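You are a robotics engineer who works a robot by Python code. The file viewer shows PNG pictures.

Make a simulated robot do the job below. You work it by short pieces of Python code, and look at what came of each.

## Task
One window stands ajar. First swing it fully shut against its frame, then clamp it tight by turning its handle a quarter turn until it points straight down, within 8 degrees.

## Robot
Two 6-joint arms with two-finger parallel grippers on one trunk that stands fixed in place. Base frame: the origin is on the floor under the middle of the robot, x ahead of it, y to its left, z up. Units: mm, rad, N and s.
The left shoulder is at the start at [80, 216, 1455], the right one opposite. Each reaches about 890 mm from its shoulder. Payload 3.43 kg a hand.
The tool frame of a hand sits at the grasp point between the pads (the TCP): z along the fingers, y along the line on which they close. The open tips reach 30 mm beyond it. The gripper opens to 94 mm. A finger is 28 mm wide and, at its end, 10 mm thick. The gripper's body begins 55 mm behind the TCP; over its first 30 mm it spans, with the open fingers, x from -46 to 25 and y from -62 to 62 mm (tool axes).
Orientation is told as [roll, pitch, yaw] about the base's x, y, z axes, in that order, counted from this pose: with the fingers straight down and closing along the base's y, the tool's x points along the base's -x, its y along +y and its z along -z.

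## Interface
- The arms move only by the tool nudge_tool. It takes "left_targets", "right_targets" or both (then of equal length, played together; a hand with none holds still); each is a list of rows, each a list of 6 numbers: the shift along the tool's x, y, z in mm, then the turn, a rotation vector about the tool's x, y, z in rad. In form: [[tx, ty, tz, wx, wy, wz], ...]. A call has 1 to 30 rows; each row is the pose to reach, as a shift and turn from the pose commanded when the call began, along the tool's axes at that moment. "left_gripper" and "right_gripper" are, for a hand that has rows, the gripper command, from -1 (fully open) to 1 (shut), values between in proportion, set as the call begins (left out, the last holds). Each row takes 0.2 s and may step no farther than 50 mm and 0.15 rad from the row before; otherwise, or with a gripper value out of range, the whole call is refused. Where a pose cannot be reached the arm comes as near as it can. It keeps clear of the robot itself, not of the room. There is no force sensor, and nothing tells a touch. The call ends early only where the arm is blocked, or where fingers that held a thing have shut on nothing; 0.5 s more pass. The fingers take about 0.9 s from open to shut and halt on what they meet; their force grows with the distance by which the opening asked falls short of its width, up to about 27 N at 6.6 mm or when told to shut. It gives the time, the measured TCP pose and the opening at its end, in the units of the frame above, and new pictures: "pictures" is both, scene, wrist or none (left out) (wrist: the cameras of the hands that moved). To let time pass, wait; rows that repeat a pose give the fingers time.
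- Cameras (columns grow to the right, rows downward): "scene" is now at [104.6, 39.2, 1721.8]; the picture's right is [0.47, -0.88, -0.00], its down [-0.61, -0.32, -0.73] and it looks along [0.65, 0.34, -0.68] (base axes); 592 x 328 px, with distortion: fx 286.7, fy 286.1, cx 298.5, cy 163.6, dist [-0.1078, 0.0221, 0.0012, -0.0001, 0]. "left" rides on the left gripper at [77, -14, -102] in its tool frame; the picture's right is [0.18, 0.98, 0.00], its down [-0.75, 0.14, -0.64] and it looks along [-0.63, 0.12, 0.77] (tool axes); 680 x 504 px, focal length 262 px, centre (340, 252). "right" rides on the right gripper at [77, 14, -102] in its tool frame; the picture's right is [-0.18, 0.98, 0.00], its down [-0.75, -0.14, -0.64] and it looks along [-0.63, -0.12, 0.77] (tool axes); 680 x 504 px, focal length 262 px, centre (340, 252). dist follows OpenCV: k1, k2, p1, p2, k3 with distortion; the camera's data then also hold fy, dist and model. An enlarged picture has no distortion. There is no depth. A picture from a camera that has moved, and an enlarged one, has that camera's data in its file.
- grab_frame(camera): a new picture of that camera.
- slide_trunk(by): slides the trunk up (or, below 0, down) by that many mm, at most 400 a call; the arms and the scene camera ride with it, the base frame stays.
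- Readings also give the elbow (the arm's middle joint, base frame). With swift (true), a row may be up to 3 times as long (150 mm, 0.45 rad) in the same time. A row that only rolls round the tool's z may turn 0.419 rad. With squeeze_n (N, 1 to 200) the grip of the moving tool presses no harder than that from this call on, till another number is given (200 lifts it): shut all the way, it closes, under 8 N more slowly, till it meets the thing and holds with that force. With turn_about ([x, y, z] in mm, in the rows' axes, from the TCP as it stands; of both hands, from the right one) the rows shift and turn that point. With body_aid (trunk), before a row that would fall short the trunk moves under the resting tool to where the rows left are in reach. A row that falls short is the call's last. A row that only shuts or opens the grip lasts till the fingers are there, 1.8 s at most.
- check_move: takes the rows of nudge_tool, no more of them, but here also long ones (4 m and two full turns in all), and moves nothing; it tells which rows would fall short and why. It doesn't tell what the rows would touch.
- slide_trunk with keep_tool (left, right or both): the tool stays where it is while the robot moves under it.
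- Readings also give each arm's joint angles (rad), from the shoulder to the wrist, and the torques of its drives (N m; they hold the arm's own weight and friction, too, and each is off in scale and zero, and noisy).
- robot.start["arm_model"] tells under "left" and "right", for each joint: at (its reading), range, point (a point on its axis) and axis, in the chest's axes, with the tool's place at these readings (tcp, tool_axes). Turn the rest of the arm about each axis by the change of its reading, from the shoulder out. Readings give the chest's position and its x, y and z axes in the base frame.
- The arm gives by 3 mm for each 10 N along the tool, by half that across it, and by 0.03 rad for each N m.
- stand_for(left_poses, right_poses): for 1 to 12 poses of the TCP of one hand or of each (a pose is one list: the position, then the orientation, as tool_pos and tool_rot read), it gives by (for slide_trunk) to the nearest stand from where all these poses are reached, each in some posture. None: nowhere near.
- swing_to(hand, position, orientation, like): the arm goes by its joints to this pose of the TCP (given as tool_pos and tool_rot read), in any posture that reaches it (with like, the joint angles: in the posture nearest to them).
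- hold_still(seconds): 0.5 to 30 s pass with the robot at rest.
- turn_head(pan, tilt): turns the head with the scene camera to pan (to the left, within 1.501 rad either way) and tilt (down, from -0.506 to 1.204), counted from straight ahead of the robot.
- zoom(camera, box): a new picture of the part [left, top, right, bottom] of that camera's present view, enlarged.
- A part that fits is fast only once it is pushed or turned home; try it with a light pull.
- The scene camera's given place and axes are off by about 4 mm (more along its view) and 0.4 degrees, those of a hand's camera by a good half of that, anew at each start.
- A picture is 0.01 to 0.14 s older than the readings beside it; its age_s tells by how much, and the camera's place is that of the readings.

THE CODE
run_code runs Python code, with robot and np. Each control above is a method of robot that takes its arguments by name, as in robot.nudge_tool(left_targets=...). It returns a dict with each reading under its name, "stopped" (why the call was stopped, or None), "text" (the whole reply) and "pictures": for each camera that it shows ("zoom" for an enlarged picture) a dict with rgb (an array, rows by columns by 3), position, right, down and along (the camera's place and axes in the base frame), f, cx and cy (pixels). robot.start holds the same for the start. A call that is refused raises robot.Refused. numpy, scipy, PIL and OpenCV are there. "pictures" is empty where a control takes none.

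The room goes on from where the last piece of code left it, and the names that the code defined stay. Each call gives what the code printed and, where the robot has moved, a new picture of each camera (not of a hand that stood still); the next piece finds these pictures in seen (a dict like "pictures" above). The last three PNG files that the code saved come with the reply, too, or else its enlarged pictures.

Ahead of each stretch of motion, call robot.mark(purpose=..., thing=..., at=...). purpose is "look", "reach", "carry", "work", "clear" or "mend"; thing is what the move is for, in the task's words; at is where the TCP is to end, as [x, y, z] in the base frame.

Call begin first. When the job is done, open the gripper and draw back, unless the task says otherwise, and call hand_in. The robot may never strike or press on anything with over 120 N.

Request:
begin()

```text
The code runs in /workdir/runs/start0.
clock: 0.0
left_tool_pos: [682.9, 216.1, 1120.7]
left_tool_rot: [0.001, 0.001, 0.001]
left_opening: 94.3
left_joint angles: [0.0, 0.84, 0.0, 1.122, 0.0, -1.96, 0.0]
left_joint torques: [0.06, 22.79, 0.09, 5.08, 0.04, -0.02, 0.05]
left_elbow: [375.9, 217.0, 1239.5]
right_tool_pos: [628.2, 108.4, 1498.9]
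right_tool_rot: [0.002, -0.001, -0.001]
right_opening: 93.8
right_joint angles: [-0.534, 1.887, 0.0, 0.126, 0.0, -2.011, 0.534]
right_joint torques: [0.28, 24.19, -3.58, 4.97, 0.22, -0.13, -0.16]
right_elbow: [367.0, -45.0, 1602.8]
trunk travel left (down, up): [-786.0, 54.0]
chest position: [0.8, 0.8, 1455.4]
chest axes: [[1.0, 0.0, -0.0003], [0.0, 1.0, -0.0001], [0.0003, 0.0001, 1.0]]
head pan, tilt: [0.485, 0.752]
at 0 s; pictures: scene, right, left
```

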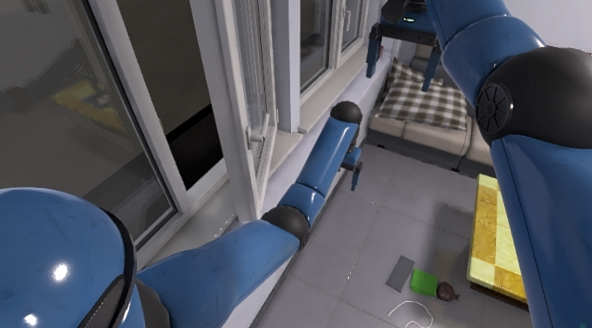

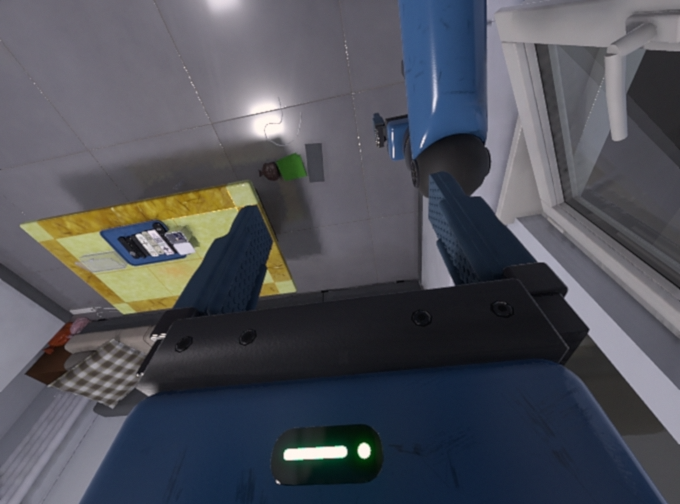

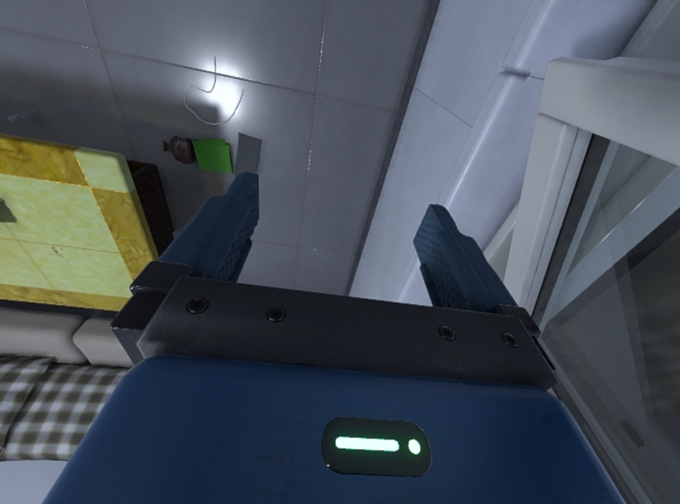

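```python
import numpy as np, cv2
from PIL import Image
S=robot.start
print(S.keys())
print(S['arm_model'])
for k,v in S['pictures'].items():
    print(k,{a:b for a,b in v.items() if a!='rgb'})
z=robot.zoom(camera='scene',box=[150,0,400,240])
print({a:b for a,b in z['pictures']['zoom'].items() if a!='rgb'}, z['pictures']['zoom']['rgb'].shape)
z2=robot.zoom(camera='right',box=[480,0,680,240])
```

```text
dict_keys(['stopped', 'text', 'clock', 'left_tool_pos', 'left_tool_rot', 'left_opening', 'left_joint angles', 'left_joint torques', 'left_elbow', 'right_tool_pos', 'right_tool_rot', 'right_opening', 'right_joint angles', 'right_joint torques', 'right_elbow', 'trunk travel left (down, up)', 'chest position', 'chest axes', 'head pan, tilt', 'pictures', 'arm_model'])
{'left': {'at': [0.0, 0.83915, 0.0, 1.12137, -0.00017, -1.96053, -0.00017], 'range': [[-1.8675, 1.8675], [-1.15192, 2.16421], [0.0, 0.0], [0.03491, 2.56563], [-2.86234, 2.86234], [-2.00713, 2.00713], [-3.00197, 3.00197]], 'point': [[79.5, 215.5, 102.1], [79.5, 215.5, 0.3], [160.4, 215.5, -72.4], [374.0, 215.5, -214.3], [482.0, 215.5, -209.8], [681.8, 215.5, -127.7], [681.8, 215.5, -197.7]], 'axis': [[-0.0003, -0.0001, 1.0], [-0.0001, -1.0, -0.0001], [0.0, 0.0, 0.0], [-0.0001, -1.0, -0.0001], [-0.9249, 0.0001, -0.3803], [0.0, -1.0, -0.0002], [-0.0004, -0.0002, 1.0]], 'slides': [False, False, False, False, False, False, False], 'tcp': [681.8, 215.5, -332.7], 'tool_axes': [[-1.0, 0.0002, -0.0004], [0.0002, 1.0, 0.0002], [0.0004, 0.0002, -1.0]]}, 'right': {'at': [-0.53442, 1.88705, 0.0, 0.12549, 0.0, -2.0101, 0.53442], 'range': [[-1.8675, 1.8675], [-1.15192, 2.16421], [0.0, 0.0], [0.03491, 2.56563], [-2.86234, 2.86234], [-2.00713, 2.00713], [-3.00197, 3.00197]], 'point': [[79.5, -215.8, 102.1], [79.5, -215.7, 0.2],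 [168.4, -163.1, 34.1], [366.0, -46.2, 148.2], [458.7, 8.6, 158.2], [626.6, 108.1, 250.6], [626.8, 108.1, 180.6]], 'axis': [[0.0003, 0.0001, -1.0], [0.5093, -0.8606, 0.0001], [0.0, 0.0, 0.0], [0.5093, -0.8606, 0.0001], [0.7778, 0.4603, 0.4279], [0.5093, -0.8606, 0.0001], [0.0026, 0.0014, -1.0]], 'slides': [False, False, False, False, False, False, False], 'tcp': [627.2, 108.3, 45.6], 'tool_axes': [[-1.0, 0.0001, -0.0026], [0.0001, 1.0, 0.0014], [0.0026, 0.0014, -1.0]]}}
scene {'position': array([ 104.6,   39.2, 1721.8]), 'right': array([ 4.664e-01, -8.846e-01, -1.000e-04]), 'down': array([-0.6052, -0.319 , -0.7294]), 'along': array([ 0.6451,  0.3402, -0.6841]), 'f': 286.7, 'cx': 298.5, 'cy': 163.6, 'fy': 286.1, 'dist': array([-1.078e-01,  2.210e-02,  1.200e-03, -1.000e-04,  0.000e+00]), 'model': 'radial', 'age_s': 0.049}
right {'position': array([ 551.2,  122. , 1601.7]), 'right': array([0.1842, 0.9829, 0.0013]), 'down': array([ 0.7531, -0.142 ,  0.6425]), 'along': array([ 0.6317, -0.1173, -0.7663]), 'f': 261.6, 'cx': 340.0, 'cy': 252.0, 'age_s': 0.05}
left {'position': array([ 605.6,  202.1, 1224. ]), 'right': array([-1.848e-01,  9.828e-01, -5.000e-04]), 'down': array([0.7523, 0.1417, 0.6434]), 'along': array([ 0.6325,  0.1185, -0.7656]), 'f': 261.6, 'cx': 340.0, 'cy': 252.0, 'age_s': 0.026}
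{'position': array([ 104.6,   39.2, 1721.8]), 'right': array([ 4.664e-01, -8.846e-01, -1.000e-04]), 'down': array([-0.6052, -0.319 , -0.7294]), 'along': array([ 0.6451,  0.3402, -0.6841]), 'f': 369.4, 'cx': 329.4, 'cy': 226.0, 'age_s': 0.049} (328, 592, 3)
at 0 s; pictures: 002_zoom.png, 003_zoom.png
```

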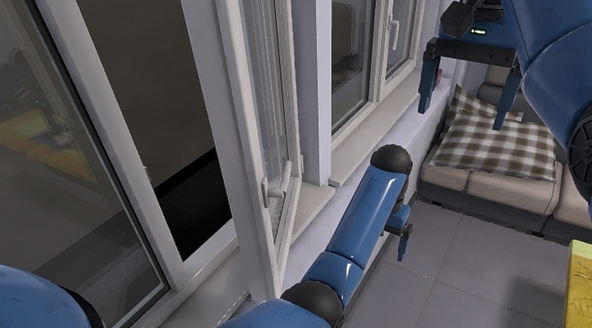

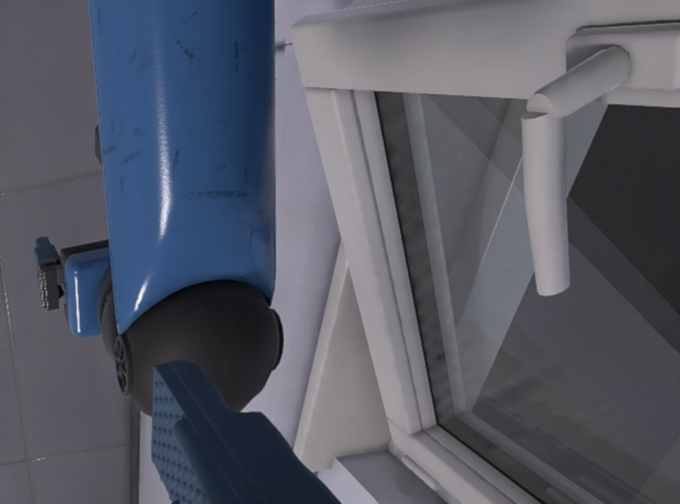

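```python
P={}
def zm(name,cam,box):
    z=robot.zoom(camera=cam,box=box)['pictures']['zoom']; P[name]=z
    return z
def save(name,scale=1.5,fn=None):
    im=Image.fromarray(P[name]['rgb']); im=im.resize((int(im.width*scale),int(im.height*scale)),Image.LANCZOS); im.save((fn or name)+'.png')
for k,v in S['pictures'].items(): P[k+'0']=v
zm('s1','scene',[205,110,305,175]);
zm('s2','scene',[165,110,345,235]);
zm('r1','right',[540,0,680,150]);
```

```text
at 0 s; pictures: 004_zoom.png, 005_zoom.png, 006_zoom.png
```

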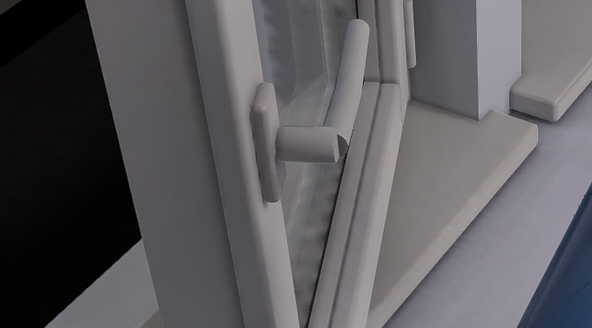

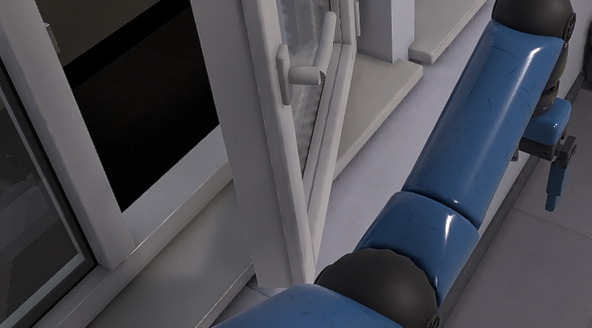

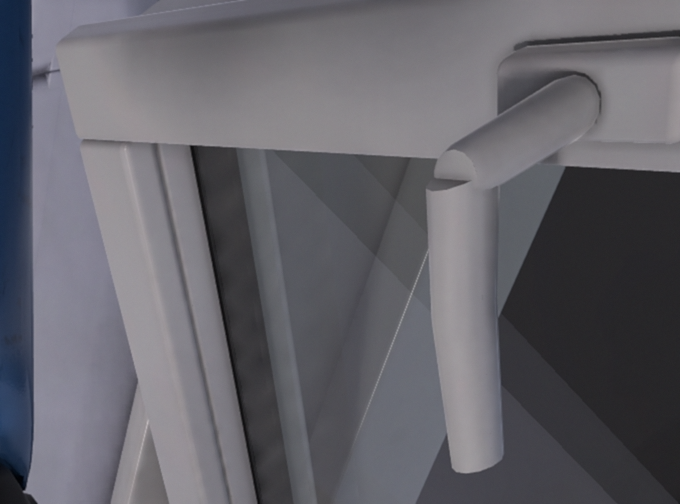

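```python
def ray(p,u,v):
    if isinstance(p,str): p=P[p]
    if 'dist' in p:
        K=np.array([[p['f'],0,p['cx']],[0,p['fy'],p['cy']],[0,0,1]])
        x,y=cv2.undistortPoints(np.array([[[u,v]]],float),K,np.array(p['dist']))[0,0]
    else: x,y=(u-p['cx'])/p['f'],(v-p['cy'])/p['f']
    d=p['along']+x*p['right']+y*p['down']
    return np.array(p['position']),d/np.linalg.norm(d)
def tri(*obs):
    A=np.zeros((3,3));b=np.zeros(3);R=[ray(*o) for o in obs]
    for o,d in R:
        M=np.eye(3)-np.outer(d,d);A+=M;b+=M@o
    X=np.linalg.solve(A,b)
    return X.round(1),[round(float(np.linalg.norm(np.cross(X-o,d))),1) for o,d in R]
def proj(p,X):
    if isinstance(p,str): p=P[p]
    d=np.array(X,float)-p['position'];x,y,z=d@p['right'],d@p['down'],d@p['along']
    x/=z;y/=z
    if 'dist' in p:
        k1,k2,p1,p2,k3=p['dist'];r2=x*x+y*y;s=1+k1*r2+k2*r2*r2
        x,y=x*s+2*p1*x*y+p2*(r2+2*x*x),y*s+p1*(r2+2*y*y)+2*p2*x*y
    return np.array([p['cx']+p['f']*x,p['cy']+p.get('fy',p['f'])*y])
def hit(p,u,v,ax,val):
    o,d=ray(p,u,v);return (o+d*(val-o[ax])/d[ax]).round(1)
np.set_printoptions(suppress=True,precision=3)
print('tip',tri(('s1',359,23),('r1',477,466)))
print('neck end',tri(('s1',340,146),('r1',456,168)))
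print('neck root',tri(('s1',278,143),('r1',578,100)))
print('sash bottom corner',tri(('s2',307,292),('r1',58,42),('left0',547,62)))
zm('l1','left',[480,0,680,150]);
zm('r2','right',[480,170,600,260]);
zm('s3','scene',[235,80,325,140]);
```

```text
tip (array([ 734. ,  483.4, 1221.3]), [1.0, 1.0])
neck end (array([ 624.2,  427.6, 1220.4]), [2.0, 2.0])
neck root (array([ 612.5,  462. , 1217.7]), [1.4, 1.4])
sash bottom corner (array([584.2, 460.4, 831.7]), [5.3, 3.9, 5.4])
at 0 s; pictures: 007_zoom.png, 008_zoom.png, 009_zoom.png
```

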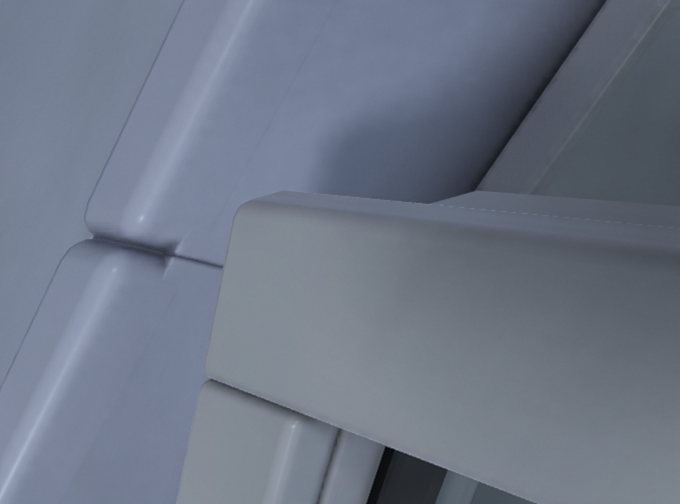

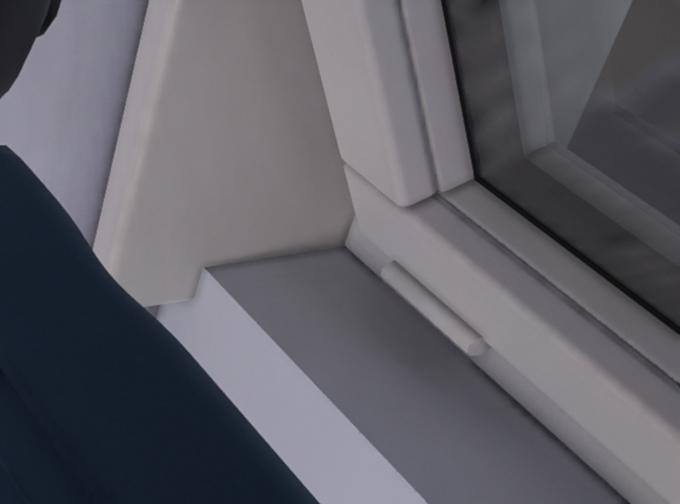

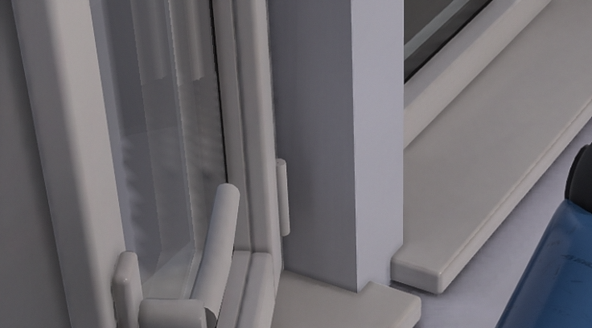

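```python
print('hinge top',tri(('s3',281,161),('r2',476,347)))
print('hinge bot',tri(('s3',286,234),('r2',388,268)))
print('reveal corner',tri(('s3',358,292),('r2',205,267)))
print('sash bottom inner corner at hinge',tri(('s3',270,254),('r2',404,206)))
print('stile joint low', tri(('l1',209,378),('r1',80,139)))
robot.mark(purpose='look',thing='window',at=list(S['left_tool_pos']))
r=robot.turn_head(pan=0.85,tilt=0.55)
P['sceneA']=r['pictures']['scene']
print(r['text'])
```

```text
hinge top (array([1130.2,  702.5,  955.1]), [3.1, 3.1])
hinge bot (array([1133. ,  704.8,  872.4]), [4.4, 4.4])
reveal corner (array([1171. ,  648.9,  796.9]), [4.7, 4.7])
sash bottom inner corner at hinge (array([1078.5,  688.2,  888.5]), [3.9, 3.9])
stile joint low (array([636.8, 488.5, 823.5]), [1.3, 1.3])
clock: 1.2
left_tool_pos: [682.9, 216.2, 1120.6]
left_tool_rot: [0.001, 0.001, 0.001]
left_opening: 94.3
left_joint angles: [0.0, 0.84, 0.0, 1.122, 0.0, -1.96, 0.0]
left_joint torques: [-0.22, 23.12, 0.28, 5.38, 0.01, -0.04, 0.08]
left_elbow: [375.9, 217.0, 1239.5]
right_tool_pos: [628.2, 108.5, 1498.9]
right_tool_rot: [0.002, -0.001, -0.001]
right_opening: 93.8
right_joint angles: [-0.534, 1.887, 0.0, 0.126, 0.0, -2.011, 0.534]
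right_joint torques: [0.27, 24.24, -3.9, 4.95, 0.21, -0.12, -0.17]
right_elbow: [367.0, -45.0, 1602.8]
trunk travel left (down, up): [-786.0, 54.0]
chest position: [0.8, 0.9, 1455.4]
chest axes: [[1.0, 0.0, -0.0004], [0.0, 1.0, -0.0002], [0.0004, 0.0002, 1.0]]
head pan, tilt: [0.85, 0.55]
at 1 s; pictures: scene
```

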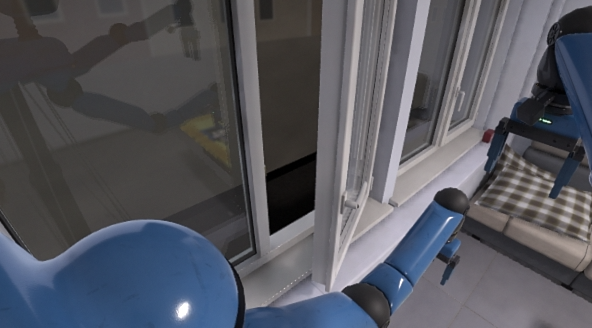

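```python
zm('a1','scene',[215,170,395,300]);
zm('a2','scene',[315,165,415,225]);
zm('a3','scene',[200,90,330,180]);
print(P['a1']['position'])
for n in ['a1','a2','a3']: save(n,2)
```

```text
[  90.6   68.6 1739.5]
at 1 s; pictures: a1.png, a2.png, a3.png
```

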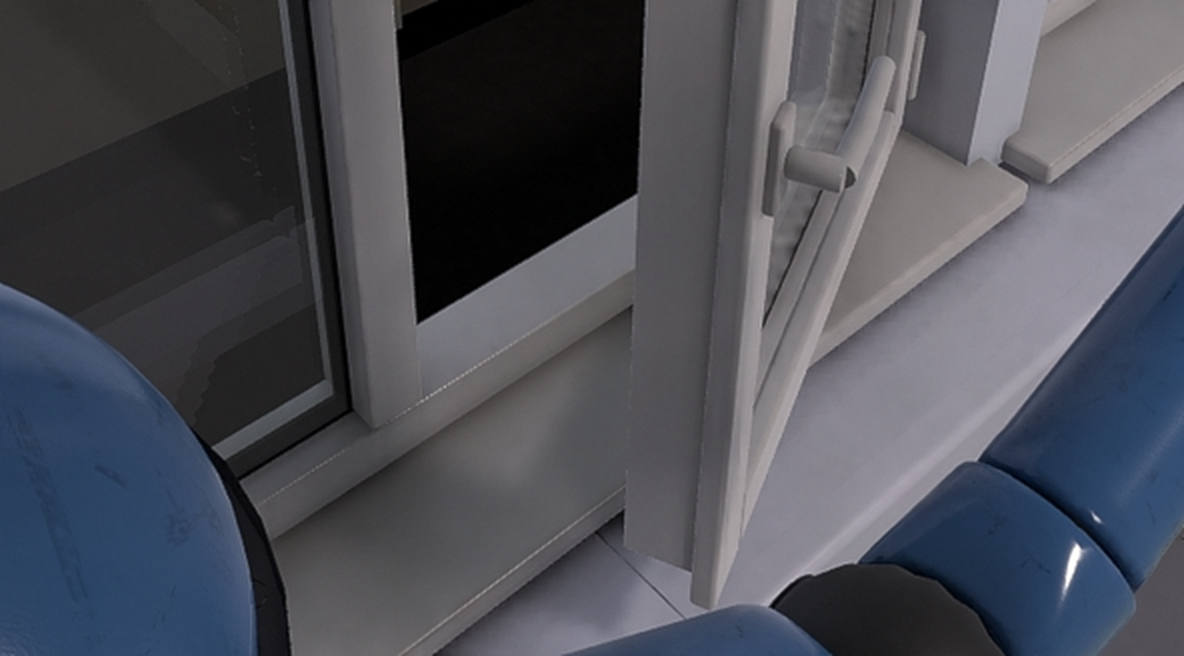

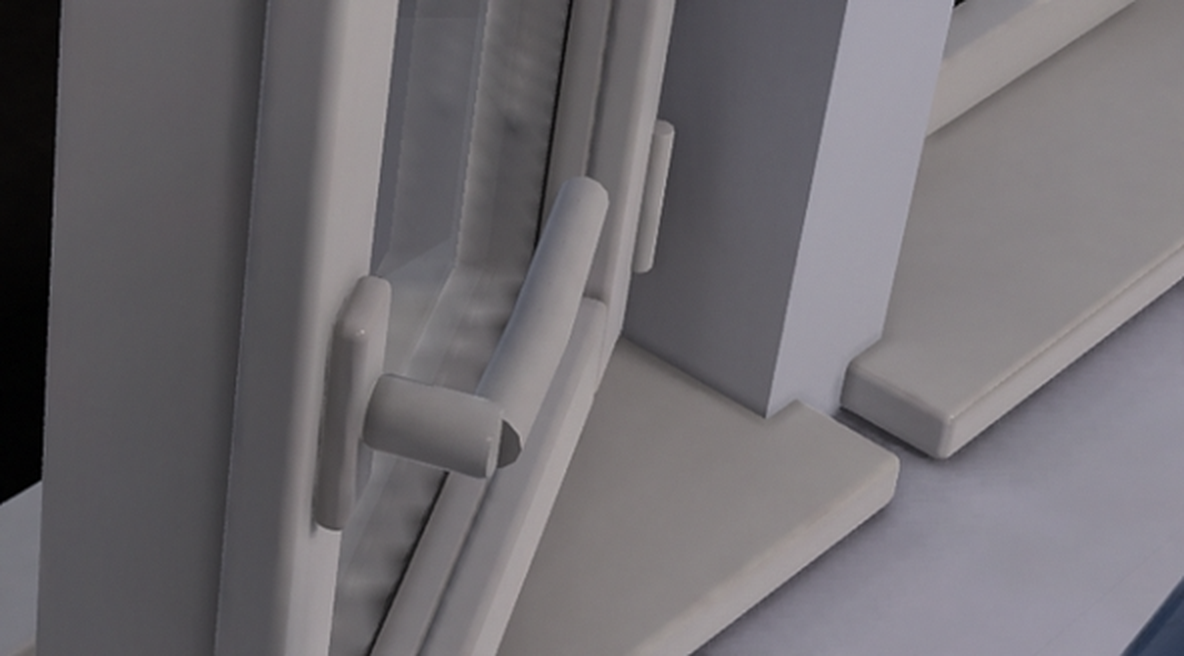

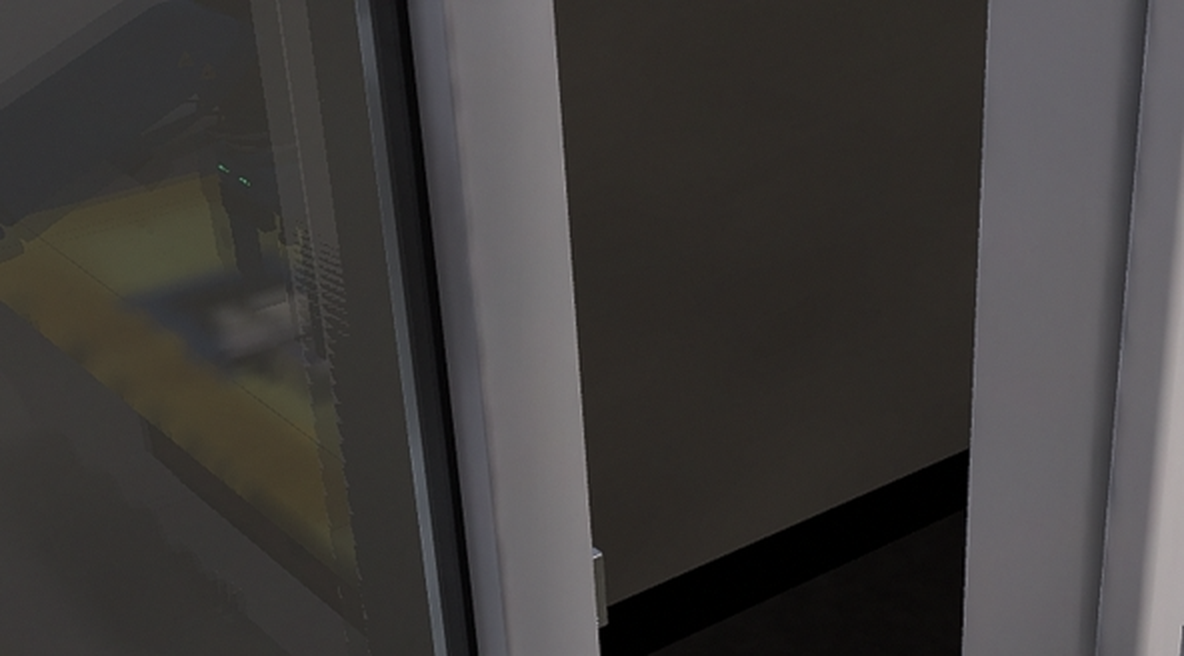

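```python
def h(n,u,v): return (n,u/2,v/2)
print('tip',tri(h('a2',584,190),('s1',359,25),('r1',477,464)))
print('neck end',tri(h('a2',492,440),('s1',338,146),('r1',456,168)))
print('neck root',tri(h('a2',372,408),('s1',278,143),('r1',578,100)))
print('hinge top',tri(h('a2',663,126),('s3',281,161),('r2',476,347)))
print('hinge bot',tri(h('a2',644,268),('s3',286,234),('r2',388,268)))
print('reveal corner',tri(h('a2',766,416),('s3',358,292),('r2',205,267)))
print('sash bot corner',tri(h('a1',712,607),('r1',58,42),('l1',238,206)))
print('sash bot corner back',tri(h('a1',626,545),('l1',476,191)))
z=797
for nm,pts in {'sill front':[(400,652),(622,488),(815,358),(1024,190)],'frame foot':[(275,540),(450,420),(632,306)],'sill2':[(1052,163),(1183,62)]}.items():
    Q=np.array([hit(*h('a1',*p),2,z) for p in pts]); d=Q[-1]-Q[0]
    print(nm,Q.tolist(),np.degrees(np.arctan2(d[1],d[0])))
for z in [830,840,850]:
  for nm,pts in {'frame top front':[(423,400),(632,270)],'frame top back':[(418,323),(637,194)],'mullion':[(373,427),(423,400)]}.items():
    Q=np.array([hit(*h('a1',*p),2,z) for p in pts]); d=Q[-1]-Q[0]
    print(nm,Q.tolist(),np.degrees(np.arctan2(d[1],d[0])))
# sash lower edge
Q=np.array([hit('r1',80,139,2,823.5),hit('r1',170,500,2,823.5),hit('r2',302,0,2,823.5),hit('r2',343,160,2,823.5)]);d=Q[-1]-Q[0];print(Q,np.degrees(np.arctan2(d[1],d[0])))
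Q=np.array([hit('l1',209,378,2,823.5),hit('left0',504,284,2,823.5)]);d=Q[-1]-Q[0];print(Q,np.degrees(np.arctan2(d[1],d[0])))
Q=np.array([hit('left0',436,0,2,0),hit('left0',350,290,2,0)]);d=Q[-1]-Q[0];print(Q,np.degrees(np.arctan2(d[1],d[0])))
```

```text
tip (array([ 733.2,  482.9, 1219.6]), [2.0, 0.4, 2.3])
neck end (array([ 624.5,  428.9, 1218.4]), [1.4, 1.1, 2.3])
neck root (array([ 612.1,  460.6, 1217.4]), [2.5, 0.3, 2.7])
hinge top (array([1130.5,  702.3,  953.3]), [2.9, 1.8, 4.5])
hinge bot (array([1130.7,  701.7,  873.3]), [3.7, 2.6, 6.2])
reveal corner (array([1170.3,  647.2,  796.1]), [3.8, 2.9, 6.6])
sash bot corner (array([582.7, 463.7, 817.4]), [3.8, 3.3, 2.3])
sash bot corner back (array([564.9, 533.4, 831.5]), [2.7, 2.7])
sill front [[398.3, 591.8, 797.0], [614.8, 588.2, 797.0], [838.2, 574.7, 797.0], [1175.6, 579.9, 797.0]] -0.8770957363629798
frame foot [[379.6, 730.9, 797.0], [552.5, 733.9, 797.0], [760.0, 727.7, 797.0]] -0.48197205516030334
sill2 [[1235.5, 584.8, 797.0], [1512.6, 585.3, 797.0]] 0.10338454949599683
frame top front [[532.2, 741.9, 830.0], [768.1, 737.5, 830.0]] -1.0685553239921046
frame top back [[580.4, 814.3, 830.0], [845.3, 810.7, 830.0]] -0.7786036593890775
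mullion [[485.0, 746.2, 830.0], [532.2, 741.9, 830.0]] -5.205373660135301
frame top front [[527.3, 734.5, 840.0], [760.6, 730.1, 840.0]] -1.080460977105479
frame top back [[575.0, 806.1, 840.0], [837.0, 802.6, 840.0]] -0.7653561091733289
mullion [[480.7, 738.8, 840.0], [527.3, 734.5, 840.0]] -5.272020358965809
frame top front [[522.5, 727.1, 850.0], [753.2, 722.8, 850.0]] -1.0678080936677303
frame top back [[569.7, 797.9, 850.0], [828.7, 794.4, 850.0]] -0.7742201649280623
mullion [[476.4, 731.3, 850.0], [522.5, 727.1, 850.0]] -5.20563481009782
[[ 635.5  488.2  823.5]
 [ 908.   615.4  823.5]
 [ 979.2  647.9  823.5]
 [1088.6  699.5  823.5]] 25.00166186807062
[[638.1 488.7 823.5]
 [960.3 640.3 823.5]] 25.197697991267734
[[ 464.2  504.8    0. ]
 [1943.5  523.8    0. ]] 0.7358615256455843
at 1 s; pictures: none, as the robot has not moved
```

```python
from scipy.spatial.transform import Rotation as Rot
R0=np.diag([-1.,1,-1])
def Rof(rpy): return Rot.from_euler('xyz',rpy).as_matrix()@R0
def rv(v): return Rot.from_rotvec(v).as_matrix()
cmd=[np.array(S['left_tool_pos'],float),Rof(S['left_tool_rot'])]
def rows(poses,base=None):
    p0,Rr=base or cmd
    return [list(map(float,np.r_[Rr.T@(p-p0),Rot.from_matrix(Rr.T@R).as_rotvec()])) for p,R in poses]
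def rep(r):
    print('stopped',r['stopped'],'t',r['clock']);print('pos',r['left_tool_pos'],'cmd',cmd[0].round(1),'err',(np.array(r['left_tool_pos'])-cmd[0]).round(1),'roterr',Rot.from_matrix(Rof(r['left_tool_rot'])@cmd[1].T).as_rotvec())
    print('open',r['left_opening'],'q',r['left_joint angles'],'tau',r['left_joint torques'],'chest',r['chest position'])
def go(poses,**kw):
    r=robot.nudge_tool(left_targets=rows(poses),**kw)
    cmd[0],cmd[1]=poses[-1][0].copy(),poses[-1][1].copy()
    rep(r)
    if r['stopped']: print(r['text'])
    return r
H=np.array([1131.,704,0]); a0=np.radians(25.1)
N=np.array([624.5,428.7,1219]); u=np.array([np.cos(a0),np.sin(a0),0])
G=N+85*u; Rg=Rof([np.pi/2,0,0])
pre=G-np.array([0,85,0])
w0=cmd[0]-205*cmd[1][:,2]; w1=pre-205*Rg[:,2]
def ease(n):
    t=np.arange(1,n+1)/n; return 0.5*t+0.5*(3*t*t-2*t**3)
app=[]
for s in ease(14):
    R=Rof([np.pi/2*s,0,0]); app.append((w0+(w1-w0)*s+205*R[:,2],R))
def about(pose,c,w):
    Q=rv(w); return (c+Q@(pose[0]-c),Q@pose[1])
sw=[about((G,Rg),H,[0,0,-a0*s]) for s in np.linspace(0,1,5)]
Ns=about((N,Rg),H,[0,0,-a0])[0]
tn=[about(sw[-1],Ns,[0,np.pi/2*s,0]) for s in np.linspace(0,1,7)[1:]]
print(G,pre,sw[-1][0],Ns,tn[-1][0])
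print(robot.check_move(left_targets=rows(app+sw+tn))['text'])
```

```text
[ 701.473  464.757 1219.   ] [ 701.473  379.757 1219.   ] [ 640.547  669.554 1219.   ] [ 555.547  669.554 1219.   ] [ 555.547  669.554 1134.   ]
every row is in reach
at 1 s; pictures: scene
```

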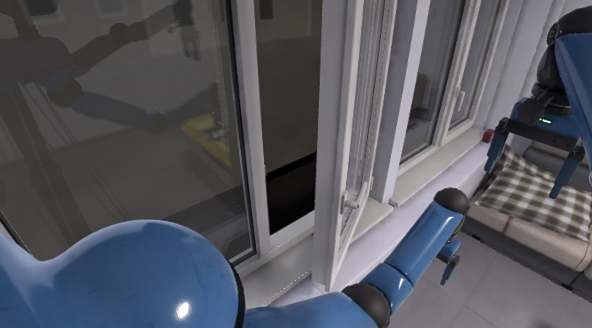

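```python
robot.mark(purpose='reach',thing='window handle',at=pre.tolist())
r=go(app,left_gripper=-0.3)
```

```text
stopped None t 4.4
pos [699.8, 381.7, 1221.3] cmd [ 701.5  379.8 1219. ] err [-1.7  1.9  2.3] roterr [0.002 0.001 0.002]
open 60.9 q [-0.065, 0.878, 0.0, 0.709, -1.574, -1.635, -0.017] tau [0.44, 23.52, 0.23, 4.89, -1.28, 0.14, 0.18] chest [0.9, 0.7, 1455.4]
at 4 s; pictures: scene, left
```

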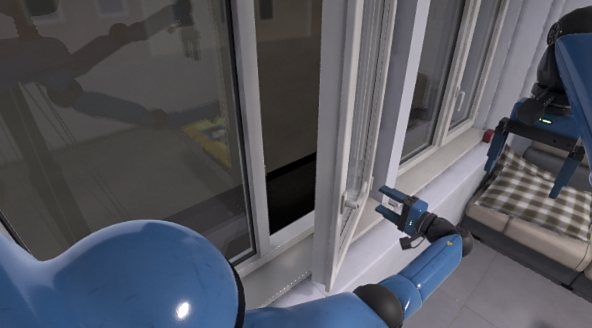

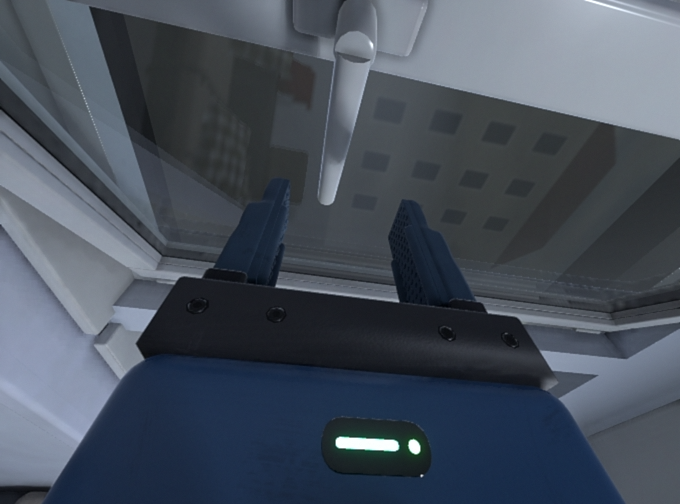

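```python
P['leftB']=seen['left'];P['sceneB']=seen['scene']
zm('b1','left',[220,0,490,215]);
zm('b2','left',[120,250,220,310]);
zm('b3','left',[550,295,650,355]);
print(proj('b1',N),proj('b1',[733.2,482.9,1219.6]),proj('b1',[612.1,460.6,1218]),proj('b2',[1131,703,953]),proj('b2',[1131,703,873]))
print(P['b1']['position'],P['leftB']['position'])
```

```text
[368.316  99.085] [284.768 464.641] [366.299  22.317] [503.779 275.777] [257.234 246.057]
[ 623.6  278.6 1206.3] [ 623.6  278.6 1206.3]
at 4 s; pictures: 019_zoom.png, 020_zoom.png, 021_zoom.png
```

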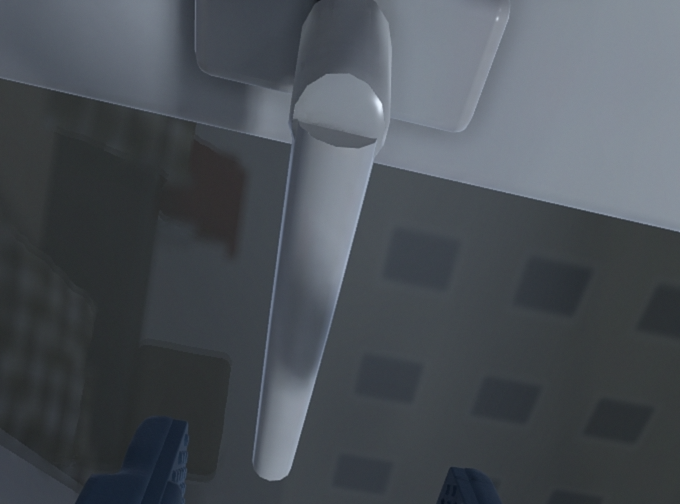

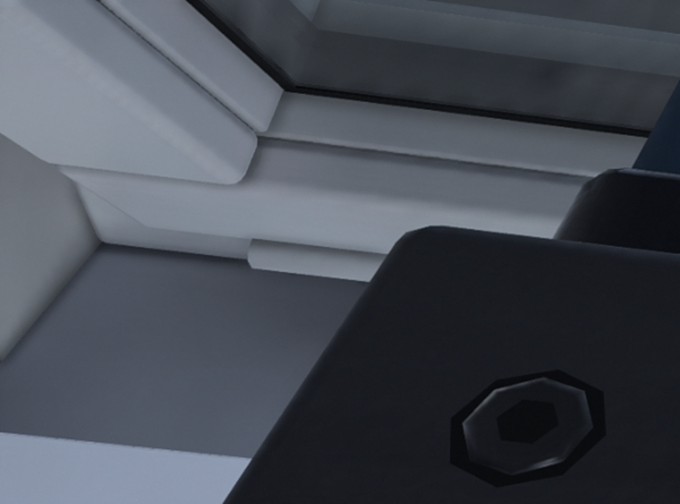

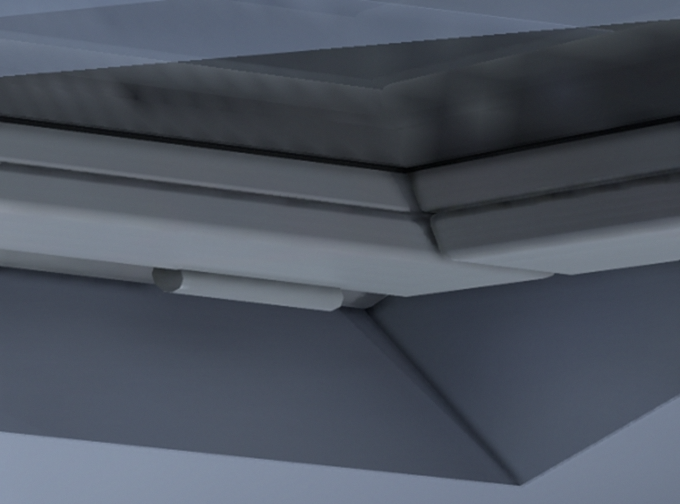

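```python
print('neck end',tri(('b1',338,115),('r1',459,169)),tri(('b1',338,115),h('a2',492,440)),tri(('b1',338,115),('s1',338,146)))
print('tip',tri(('b1',272,464),('r1',477,462)),tri(('b1',272,464),h('a2',584,194)),tri(('b1',272,464),('s1',359,27)))
print('hinge bot',tri(('b2',251,254),('r2',388,268)),tri(('b2',251,254),h('a2',644,268)),tri(('b2',251,254),('s3',286,234)))
print('joint',tri(('b2',60,166),('r2',343,160)))
print('glass corner',tri(('b2',284,91),('r2',474,180)))
print('reveal',tri(('leftB',113,306),('r2',205,267)),tri(('leftB',113,306),h('a2',766,416)))
print('back corner',tri(('b2',102,243),('r2',346,246)))
for n,uv in [('b2',(251,254)),('b3',(166,280)),('b3',(338,299)),('r2',(388,268)),('r2',(476,347)),('s3',(281,161))]:
    print(n,hit(n,*uv,0,1131))
zm('c1','scene',[335,175,435,235]);
zm('c2','right',[480,0,680,200]);
R=Rof(r['left_tool_rot']);p=np.array(r['left_tool_pos'])
for n in ['c1','c2']:
    im=cv2.resize(P[n]['rgb'],None,fx=2,fy=2,interpolation=cv2.INTER_CUBIC)
    for sy in (-1,1):
        for sx in (-1,1):
            for t in (0,):
                q=proj(n,p+R@np.array([14*sx,sy*(30.5+t),30]))*2+.5
                cv2.circle(im,tuple(int(round(x)) for x in q),3,(255,0,0),-1)
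    Image.fromarray(im).save(n+'.png')
```

```text
neck end (array([ 627.2,  436.6, 1214.1]), [0.9, 0.9]) (array([ 627.9,  430.7, 1213.8]), [0.1, 0.1]) (array([ 628.2,  430.7, 1214.2]), [0.4, 0.4])
tip (array([ 736.3,  489.4, 1215.2]), [0.9, 0.9]) (array([ 734.2,  482.8, 1215.1]), [0.4, 0.4]) (array([ 735.6,  484.9, 1215.4]), [0.7, 0.7])
hinge bot (array([1142.5,  712.9,  865. ]), [3.4, 3.4]) (array([1125.5,  695.4,  875.8]), [0.7, 0.7]) (array([1128.9,  698.2,  873.5]), [0.8, 0.8])
joint (array([1080.3,  686.6,  836.9]), [2.9, 2.9])
glass corner (array([1074.3,  726. ,  884.7]), [3.0, 3.0])
reveal (array([1173. ,  650.6,  797.8]), [3.2, 3.2]) (array([1146.2,  630.5,  816.1]), [1.5, 1.5])
back corner (array([1177.8,  739.3,  792.2]), [3.7, 3.7])
b2 [1131.   699.2  872.9]
b3 [1131.   703.7 1975.2]
b3 [1131.   704.7 2058.6]
r2 [1131.   705.9  878. ]
r2 [1131.   705.3  956.6]
s3 [1131.   701.   952.1]
at 4 s; pictures: c1.png, c2.png
```

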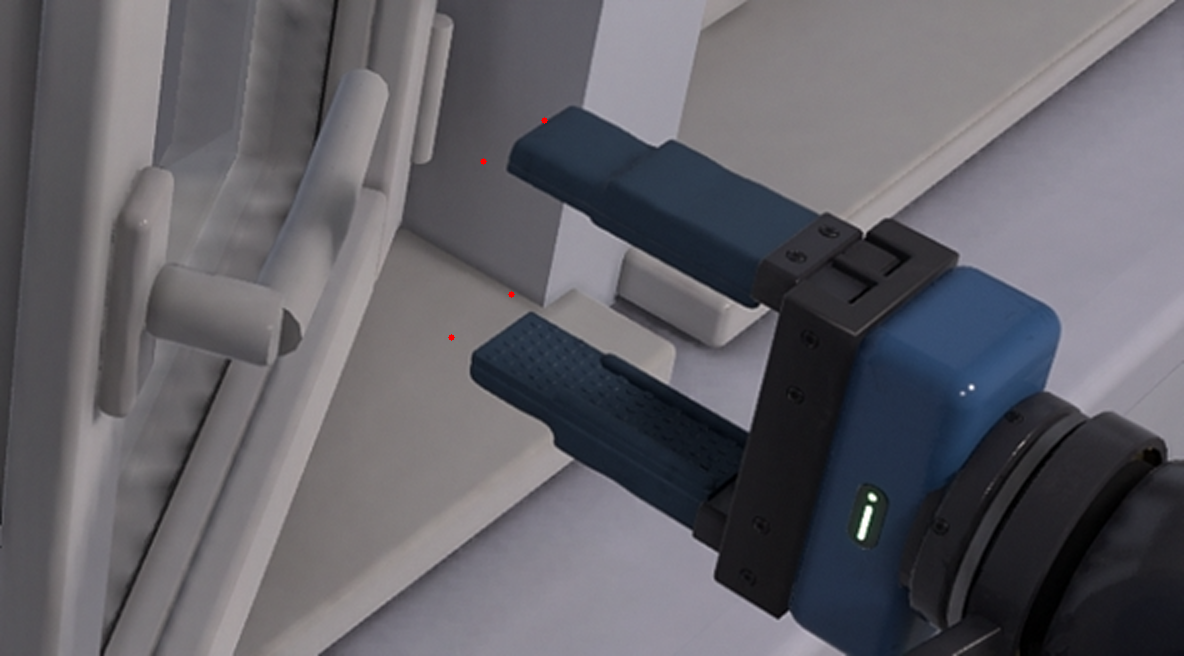

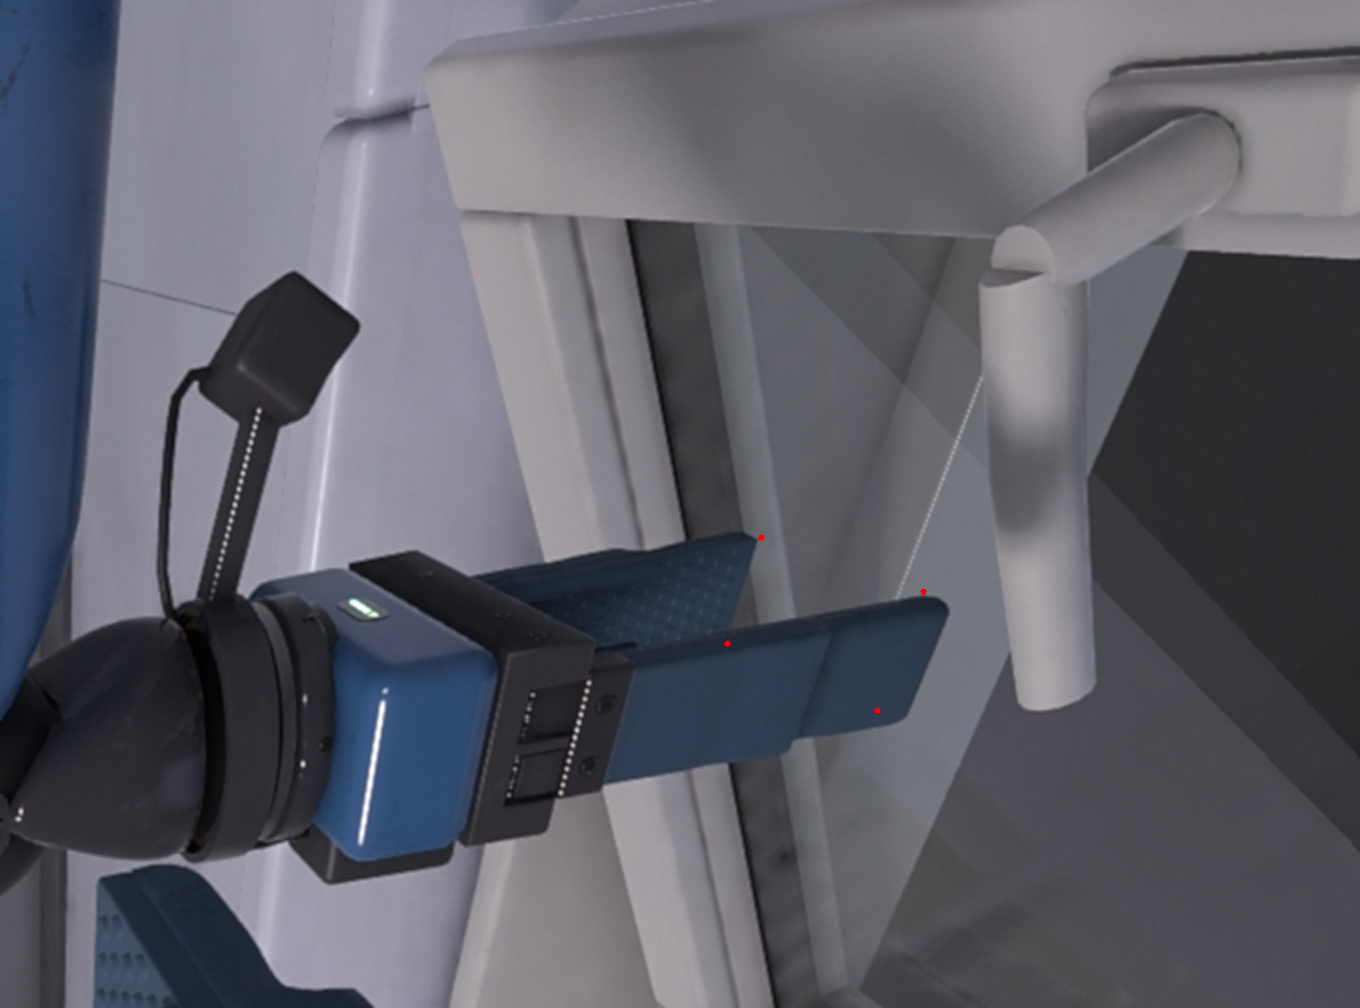

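```python
from scipy.optimize import least_squares
camof={'s1':0,'s2':0,'s3':0,'a1':0,'a2':0,'a3':0,'c1':0,'r1':1,'r2':1,'c2':1,'l1':2,'b1':2,'b2':2,'b3':2,'leftB':2,'left0':2}
OBS={'neck':[('b1',338,115),('r1',459,171),h('a2',492,440),('s1',338,146)],
'tip':[('b1',272,464),('r1',477,462),h('a2',584,196),('s1',359,28)],
'hb':[('b2',251,254),('r2',388,268),h('a2',644,266),('s3',286,233)],
'ht':[h('a2',663,126),('s3',281,161),('r2',476,347)],
'joint2':[('b2',60,166),('r2',343,160)],
'joint1':[('l1',209,378),('r1',80,139)],
'glass':[('b2',284,91),('r2',474,180)],
'reveal':[('leftB',113,306),('r2',205,267),h('a2',766,416),('s3',358,292)],
'back':[('b2',102,243),('r2',346,246)],
'sashback':[h('a1',626,545),('l1',476,191)]}
FIX=[(p+R@np.array([14,-30.5,29]),h('c1',471,355)),(p+R@np.array([-14,-30.5,29]),h('c1',531,311)),(p+R@np.array([14,30.5,29]),h('c1',506,173)),(p+R@np.array([14,-30.5,29]),h('c2',757,539))]
def corr(n,c):
    q=dict(P[n]);k=camof[n];A=np.c_[q['right'],q['down'],q['along']]
    q['position']=q['position']+A@c[6*k+3:6*k+6];A=A@rv(c[6*k:6*k+3]);q['right'],q['down'],q['along']=A.T
    return q
def ang(q,X,u_,v_):
    o,d=ray(q,u_,v_);e=(X-o)/np.linalg.norm(X-o)-d
    return e/(0.001+0.5/np.linalg.norm(X-o))
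def BA():
    names=list(OBS)
    x0=np.r_[np.zeros(18),np.concatenate([tri(*OBS[k])[0] for k in names])]
    sig=np.r_[[0.005]*3,3,3,5,[0.003]*3,1.7,1.7,3,[0.003]*3,1.7,1.7,3]
    def res(x):
        c=x[:18];X=dict(zip(names,x[18:].reshape(-1,3)));out=[c/sig]
        for k in names:
            for n,a,b in OBS[k]: out.append(ang(corr(n,c),X[k],a,b))
        for Y,(n,a,b) in FIX: out.append(ang(corr(n,c),Y,a,b)*.7)
        out.append((X['hb']-X['ht'])[:2]/.3);out.append([(X['joint1']-X['joint2'])[2]/1,(X['reveal']-X['back'])[2]/.5])
        return np.concatenate(out)
    s=least_squares(res,x0,x_scale='jac',loss='soft_l1')
    print(s.cost,s.x[:18].reshape(3,6))
    X=dict(zip(names,s.x[18:].reshape(-1,3)))
    for k in names: print(k,X[k].round(1))
    return s.x[:18],X
C,X=BA()
d=X['joint2']-X['joint1'];print(np.degrees(np.arctan2(d[1],d[0])))
zs=X['reveal'][2]
for nm,pts in {'sill front':[(400,652),(622,488)],'frame foot':[(275,540),(450,420),(632,306)],'ft':[(423,400),(632,270)],'fb':[(418,323),(637,194)]}.items():
    Q=np.array([hit(corr('a1',C),a/2,b/2,2,zs) for a,b in pts]); d=Q[-1]-Q[0]
    print(nm,Q.tolist(),np.degrees(np.arctan2(d[1],d[0])))
```

```text
4.277188965727786 [[ 0.003 -0.002 -0.004 -2.177  0.332  3.088]
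 [-0.001 -0.002  0.    -0.09  -0.154 -0.663]
 [ 0.004  0.     0.002  0.472 -0.741  0.428]]
neck [ 627.1  435.6 1214.8]
tip [ 735.4  489.3 1215.5]
hb [1145.3  717.2  861.7]
ht [1145.3  717.2  942.3]
joint2 [1083.4  691.3  832.7]
joint1 [635.5 482.6 832.7]
glass [1075.5  729.   882.6]
reveal [1180.6  657.8  789.1]
back [1180.1  743.1  789.1]
sashback [564.4 536.5 832.3]
24.97979472809791
sill front [[402.2, 601.2, 789.1], [620.8, 599.0, 789.1]] -0.5766077745014151
frame foot [[382.8, 741.4, 789.1], [557.3, 745.7, 789.1], [767.2, 740.8, 789.1]] -0.08943142505106659
ft [[552.9, 778.3, 789.1], [800.2, 775.4, 789.1]] -0.6718566310634337
fb [[603.1, 854.5, 789.1], [881.0, 852.8, 789.1]] -0.35049158047553935
at 4 s; pictures: none, as the robot has not moved
```

```python
H=np.array([1143.,715,0]); N=np.array([627.1,435.6,1214.8]); a0=np.radians(25.05)
u=np.array([np.cos(a0),np.sin(a0),0]); nn=np.array([-u[1],u[0],0])
G=N+85*u+2*nn
robot.mark(purpose='reach',thing='window handle',at=G.tolist())
p0=cmd[0].copy()
r=go([(p0+(G-p0)*s,Rg) for s in (0.2,0.5,0.78,0.94,1)])
r=go([(G,Rg)],left_gripper=1)
```

```text
stopped None t 6.4
pos [702.7, 471.9, 1216.3] cmd [ 703.3  473.4 1214.8] err [-0.6 -1.5  1.5] roterr [0.002 0.001 0.002]
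open 60.9 q [0.084, 0.899, 0.0, 0.658, -1.573, -1.489, 0.016] tau [-0.5, 23.61, 0.31, 5.54, -1.18, -0.07, 0.07] chest [0.8, 0.8, 1455.4]
stopped None t 7.4
pos [701.2, 473.9, 1214.0] cmd [ 703.3  473.4 1214.8] err [-2.1  0.5 -0.8] roterr [-0.001  0.003  0.002]
open 21.0 q [0.082, 0.895, 0.0, 0.656, -1.573, -1.489, 0.016] tau [0.72, 30.34, -0.49, 9.14, -3.08, -0.04, 0.04] chest [2.9, 1.1, 1454.5]
at 7 s; pictures: scene, left
```

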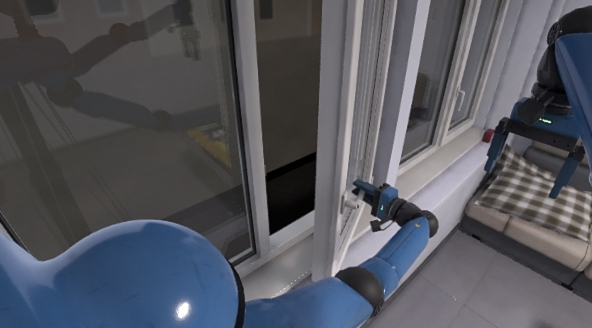

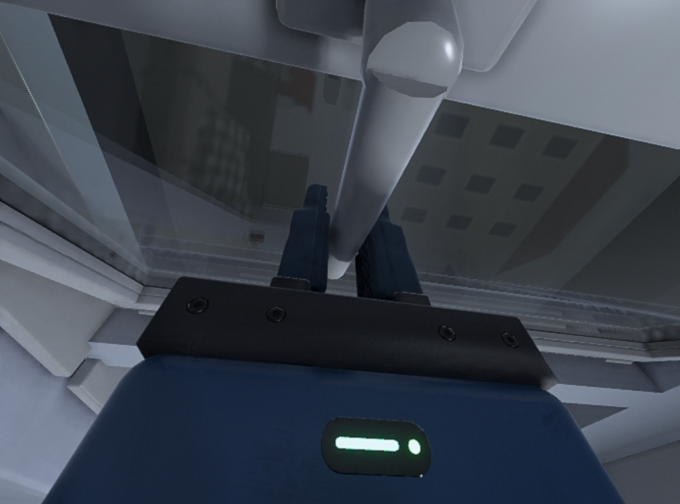

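```python
P['leftC']=seen['left'];rC=r
zm('d1','left',[240,0,500,300]);zm('d2','scene',[320,170,420,230]);zm('d3','right',[530,0,680,170]);
camof.update(d1=2,d2=0,d3=1,leftC=2)
print(proj(corr('d1',C),N),proj(corr('d1',C),X['tip']),proj(corr('d3',C),N),proj(corr('d2',C),N))
```

```text
[404.723 121.275] [276.034 455.908] [485.215 151.359] [218.61  193.549]
at 7 s; pictures: 027_zoom.png, 028_zoom.png, 029_zoom.png
```

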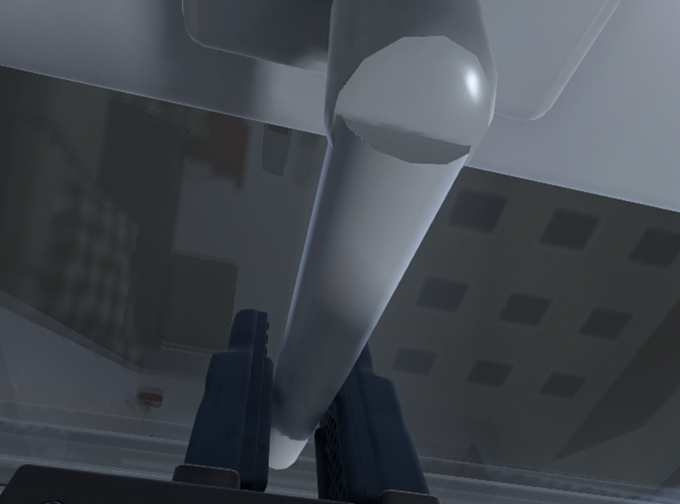

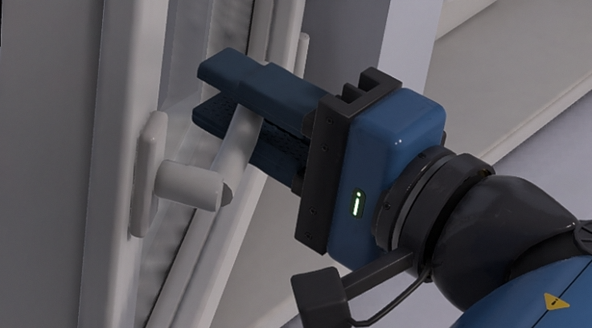

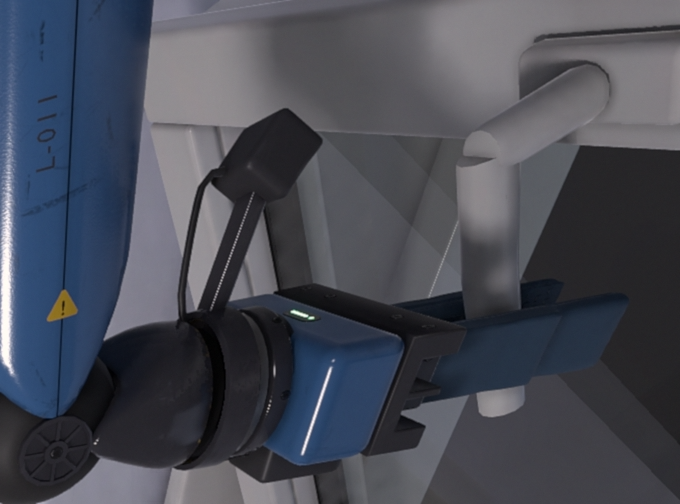

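```python
G2=G+np.array([-1,0,-1.5])
def swing(deg): return about((G2,Rg),H,[0,0,-np.radians(deg)])
robot.mark(purpose='work',thing='window',at=swing(25.05)[0].tolist())
t=np.arange(1,19)/18; s=0.2*t+0.8*(3*t*t-2*t**3)
r=go([swing(23.8*k) for k in s])
```

```text
stopped None t 11.4
pos [636.1, 673.4, 1213.0] cmd [ 642.2  671.8 1213.3] err [-6.1  1.6 -0.3] roterr [-0.002 -0.002  0.001]
open 21.0 q [0.515, 0.579, 0.0, 1.239, -1.255, -0.682, -0.394] tau [-2.79, 26.5, 0.31, 8.5, -1.2, 1.78, 0.07] chest [-0.3, 0.3, 1454.8]
at 11 s; pictures: scene, left
```

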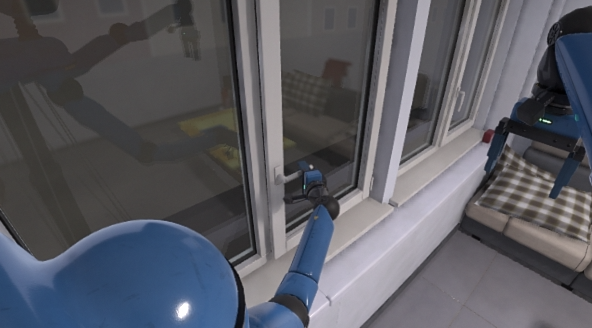

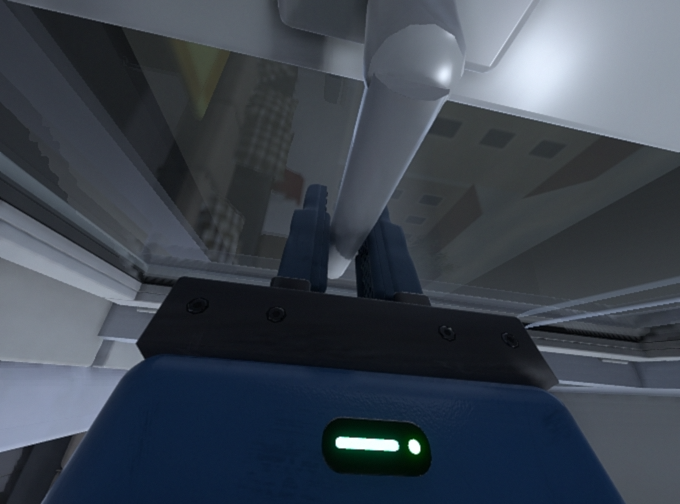

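```python
P['leftD']=seen['left'];rD=r
zm('e1','scene',[235,215,335,275]);zm('e2','scene',[240,150,340,210]);zm('e3','left',[240,0,500,300]);
camof.update(e1=0,e2=0,e3=2,leftD=2)
save('e1',2);save('e2',2);save('e3',1)
```

```text
at 11 s; pictures: e1.png, e2.png, e3.png
```

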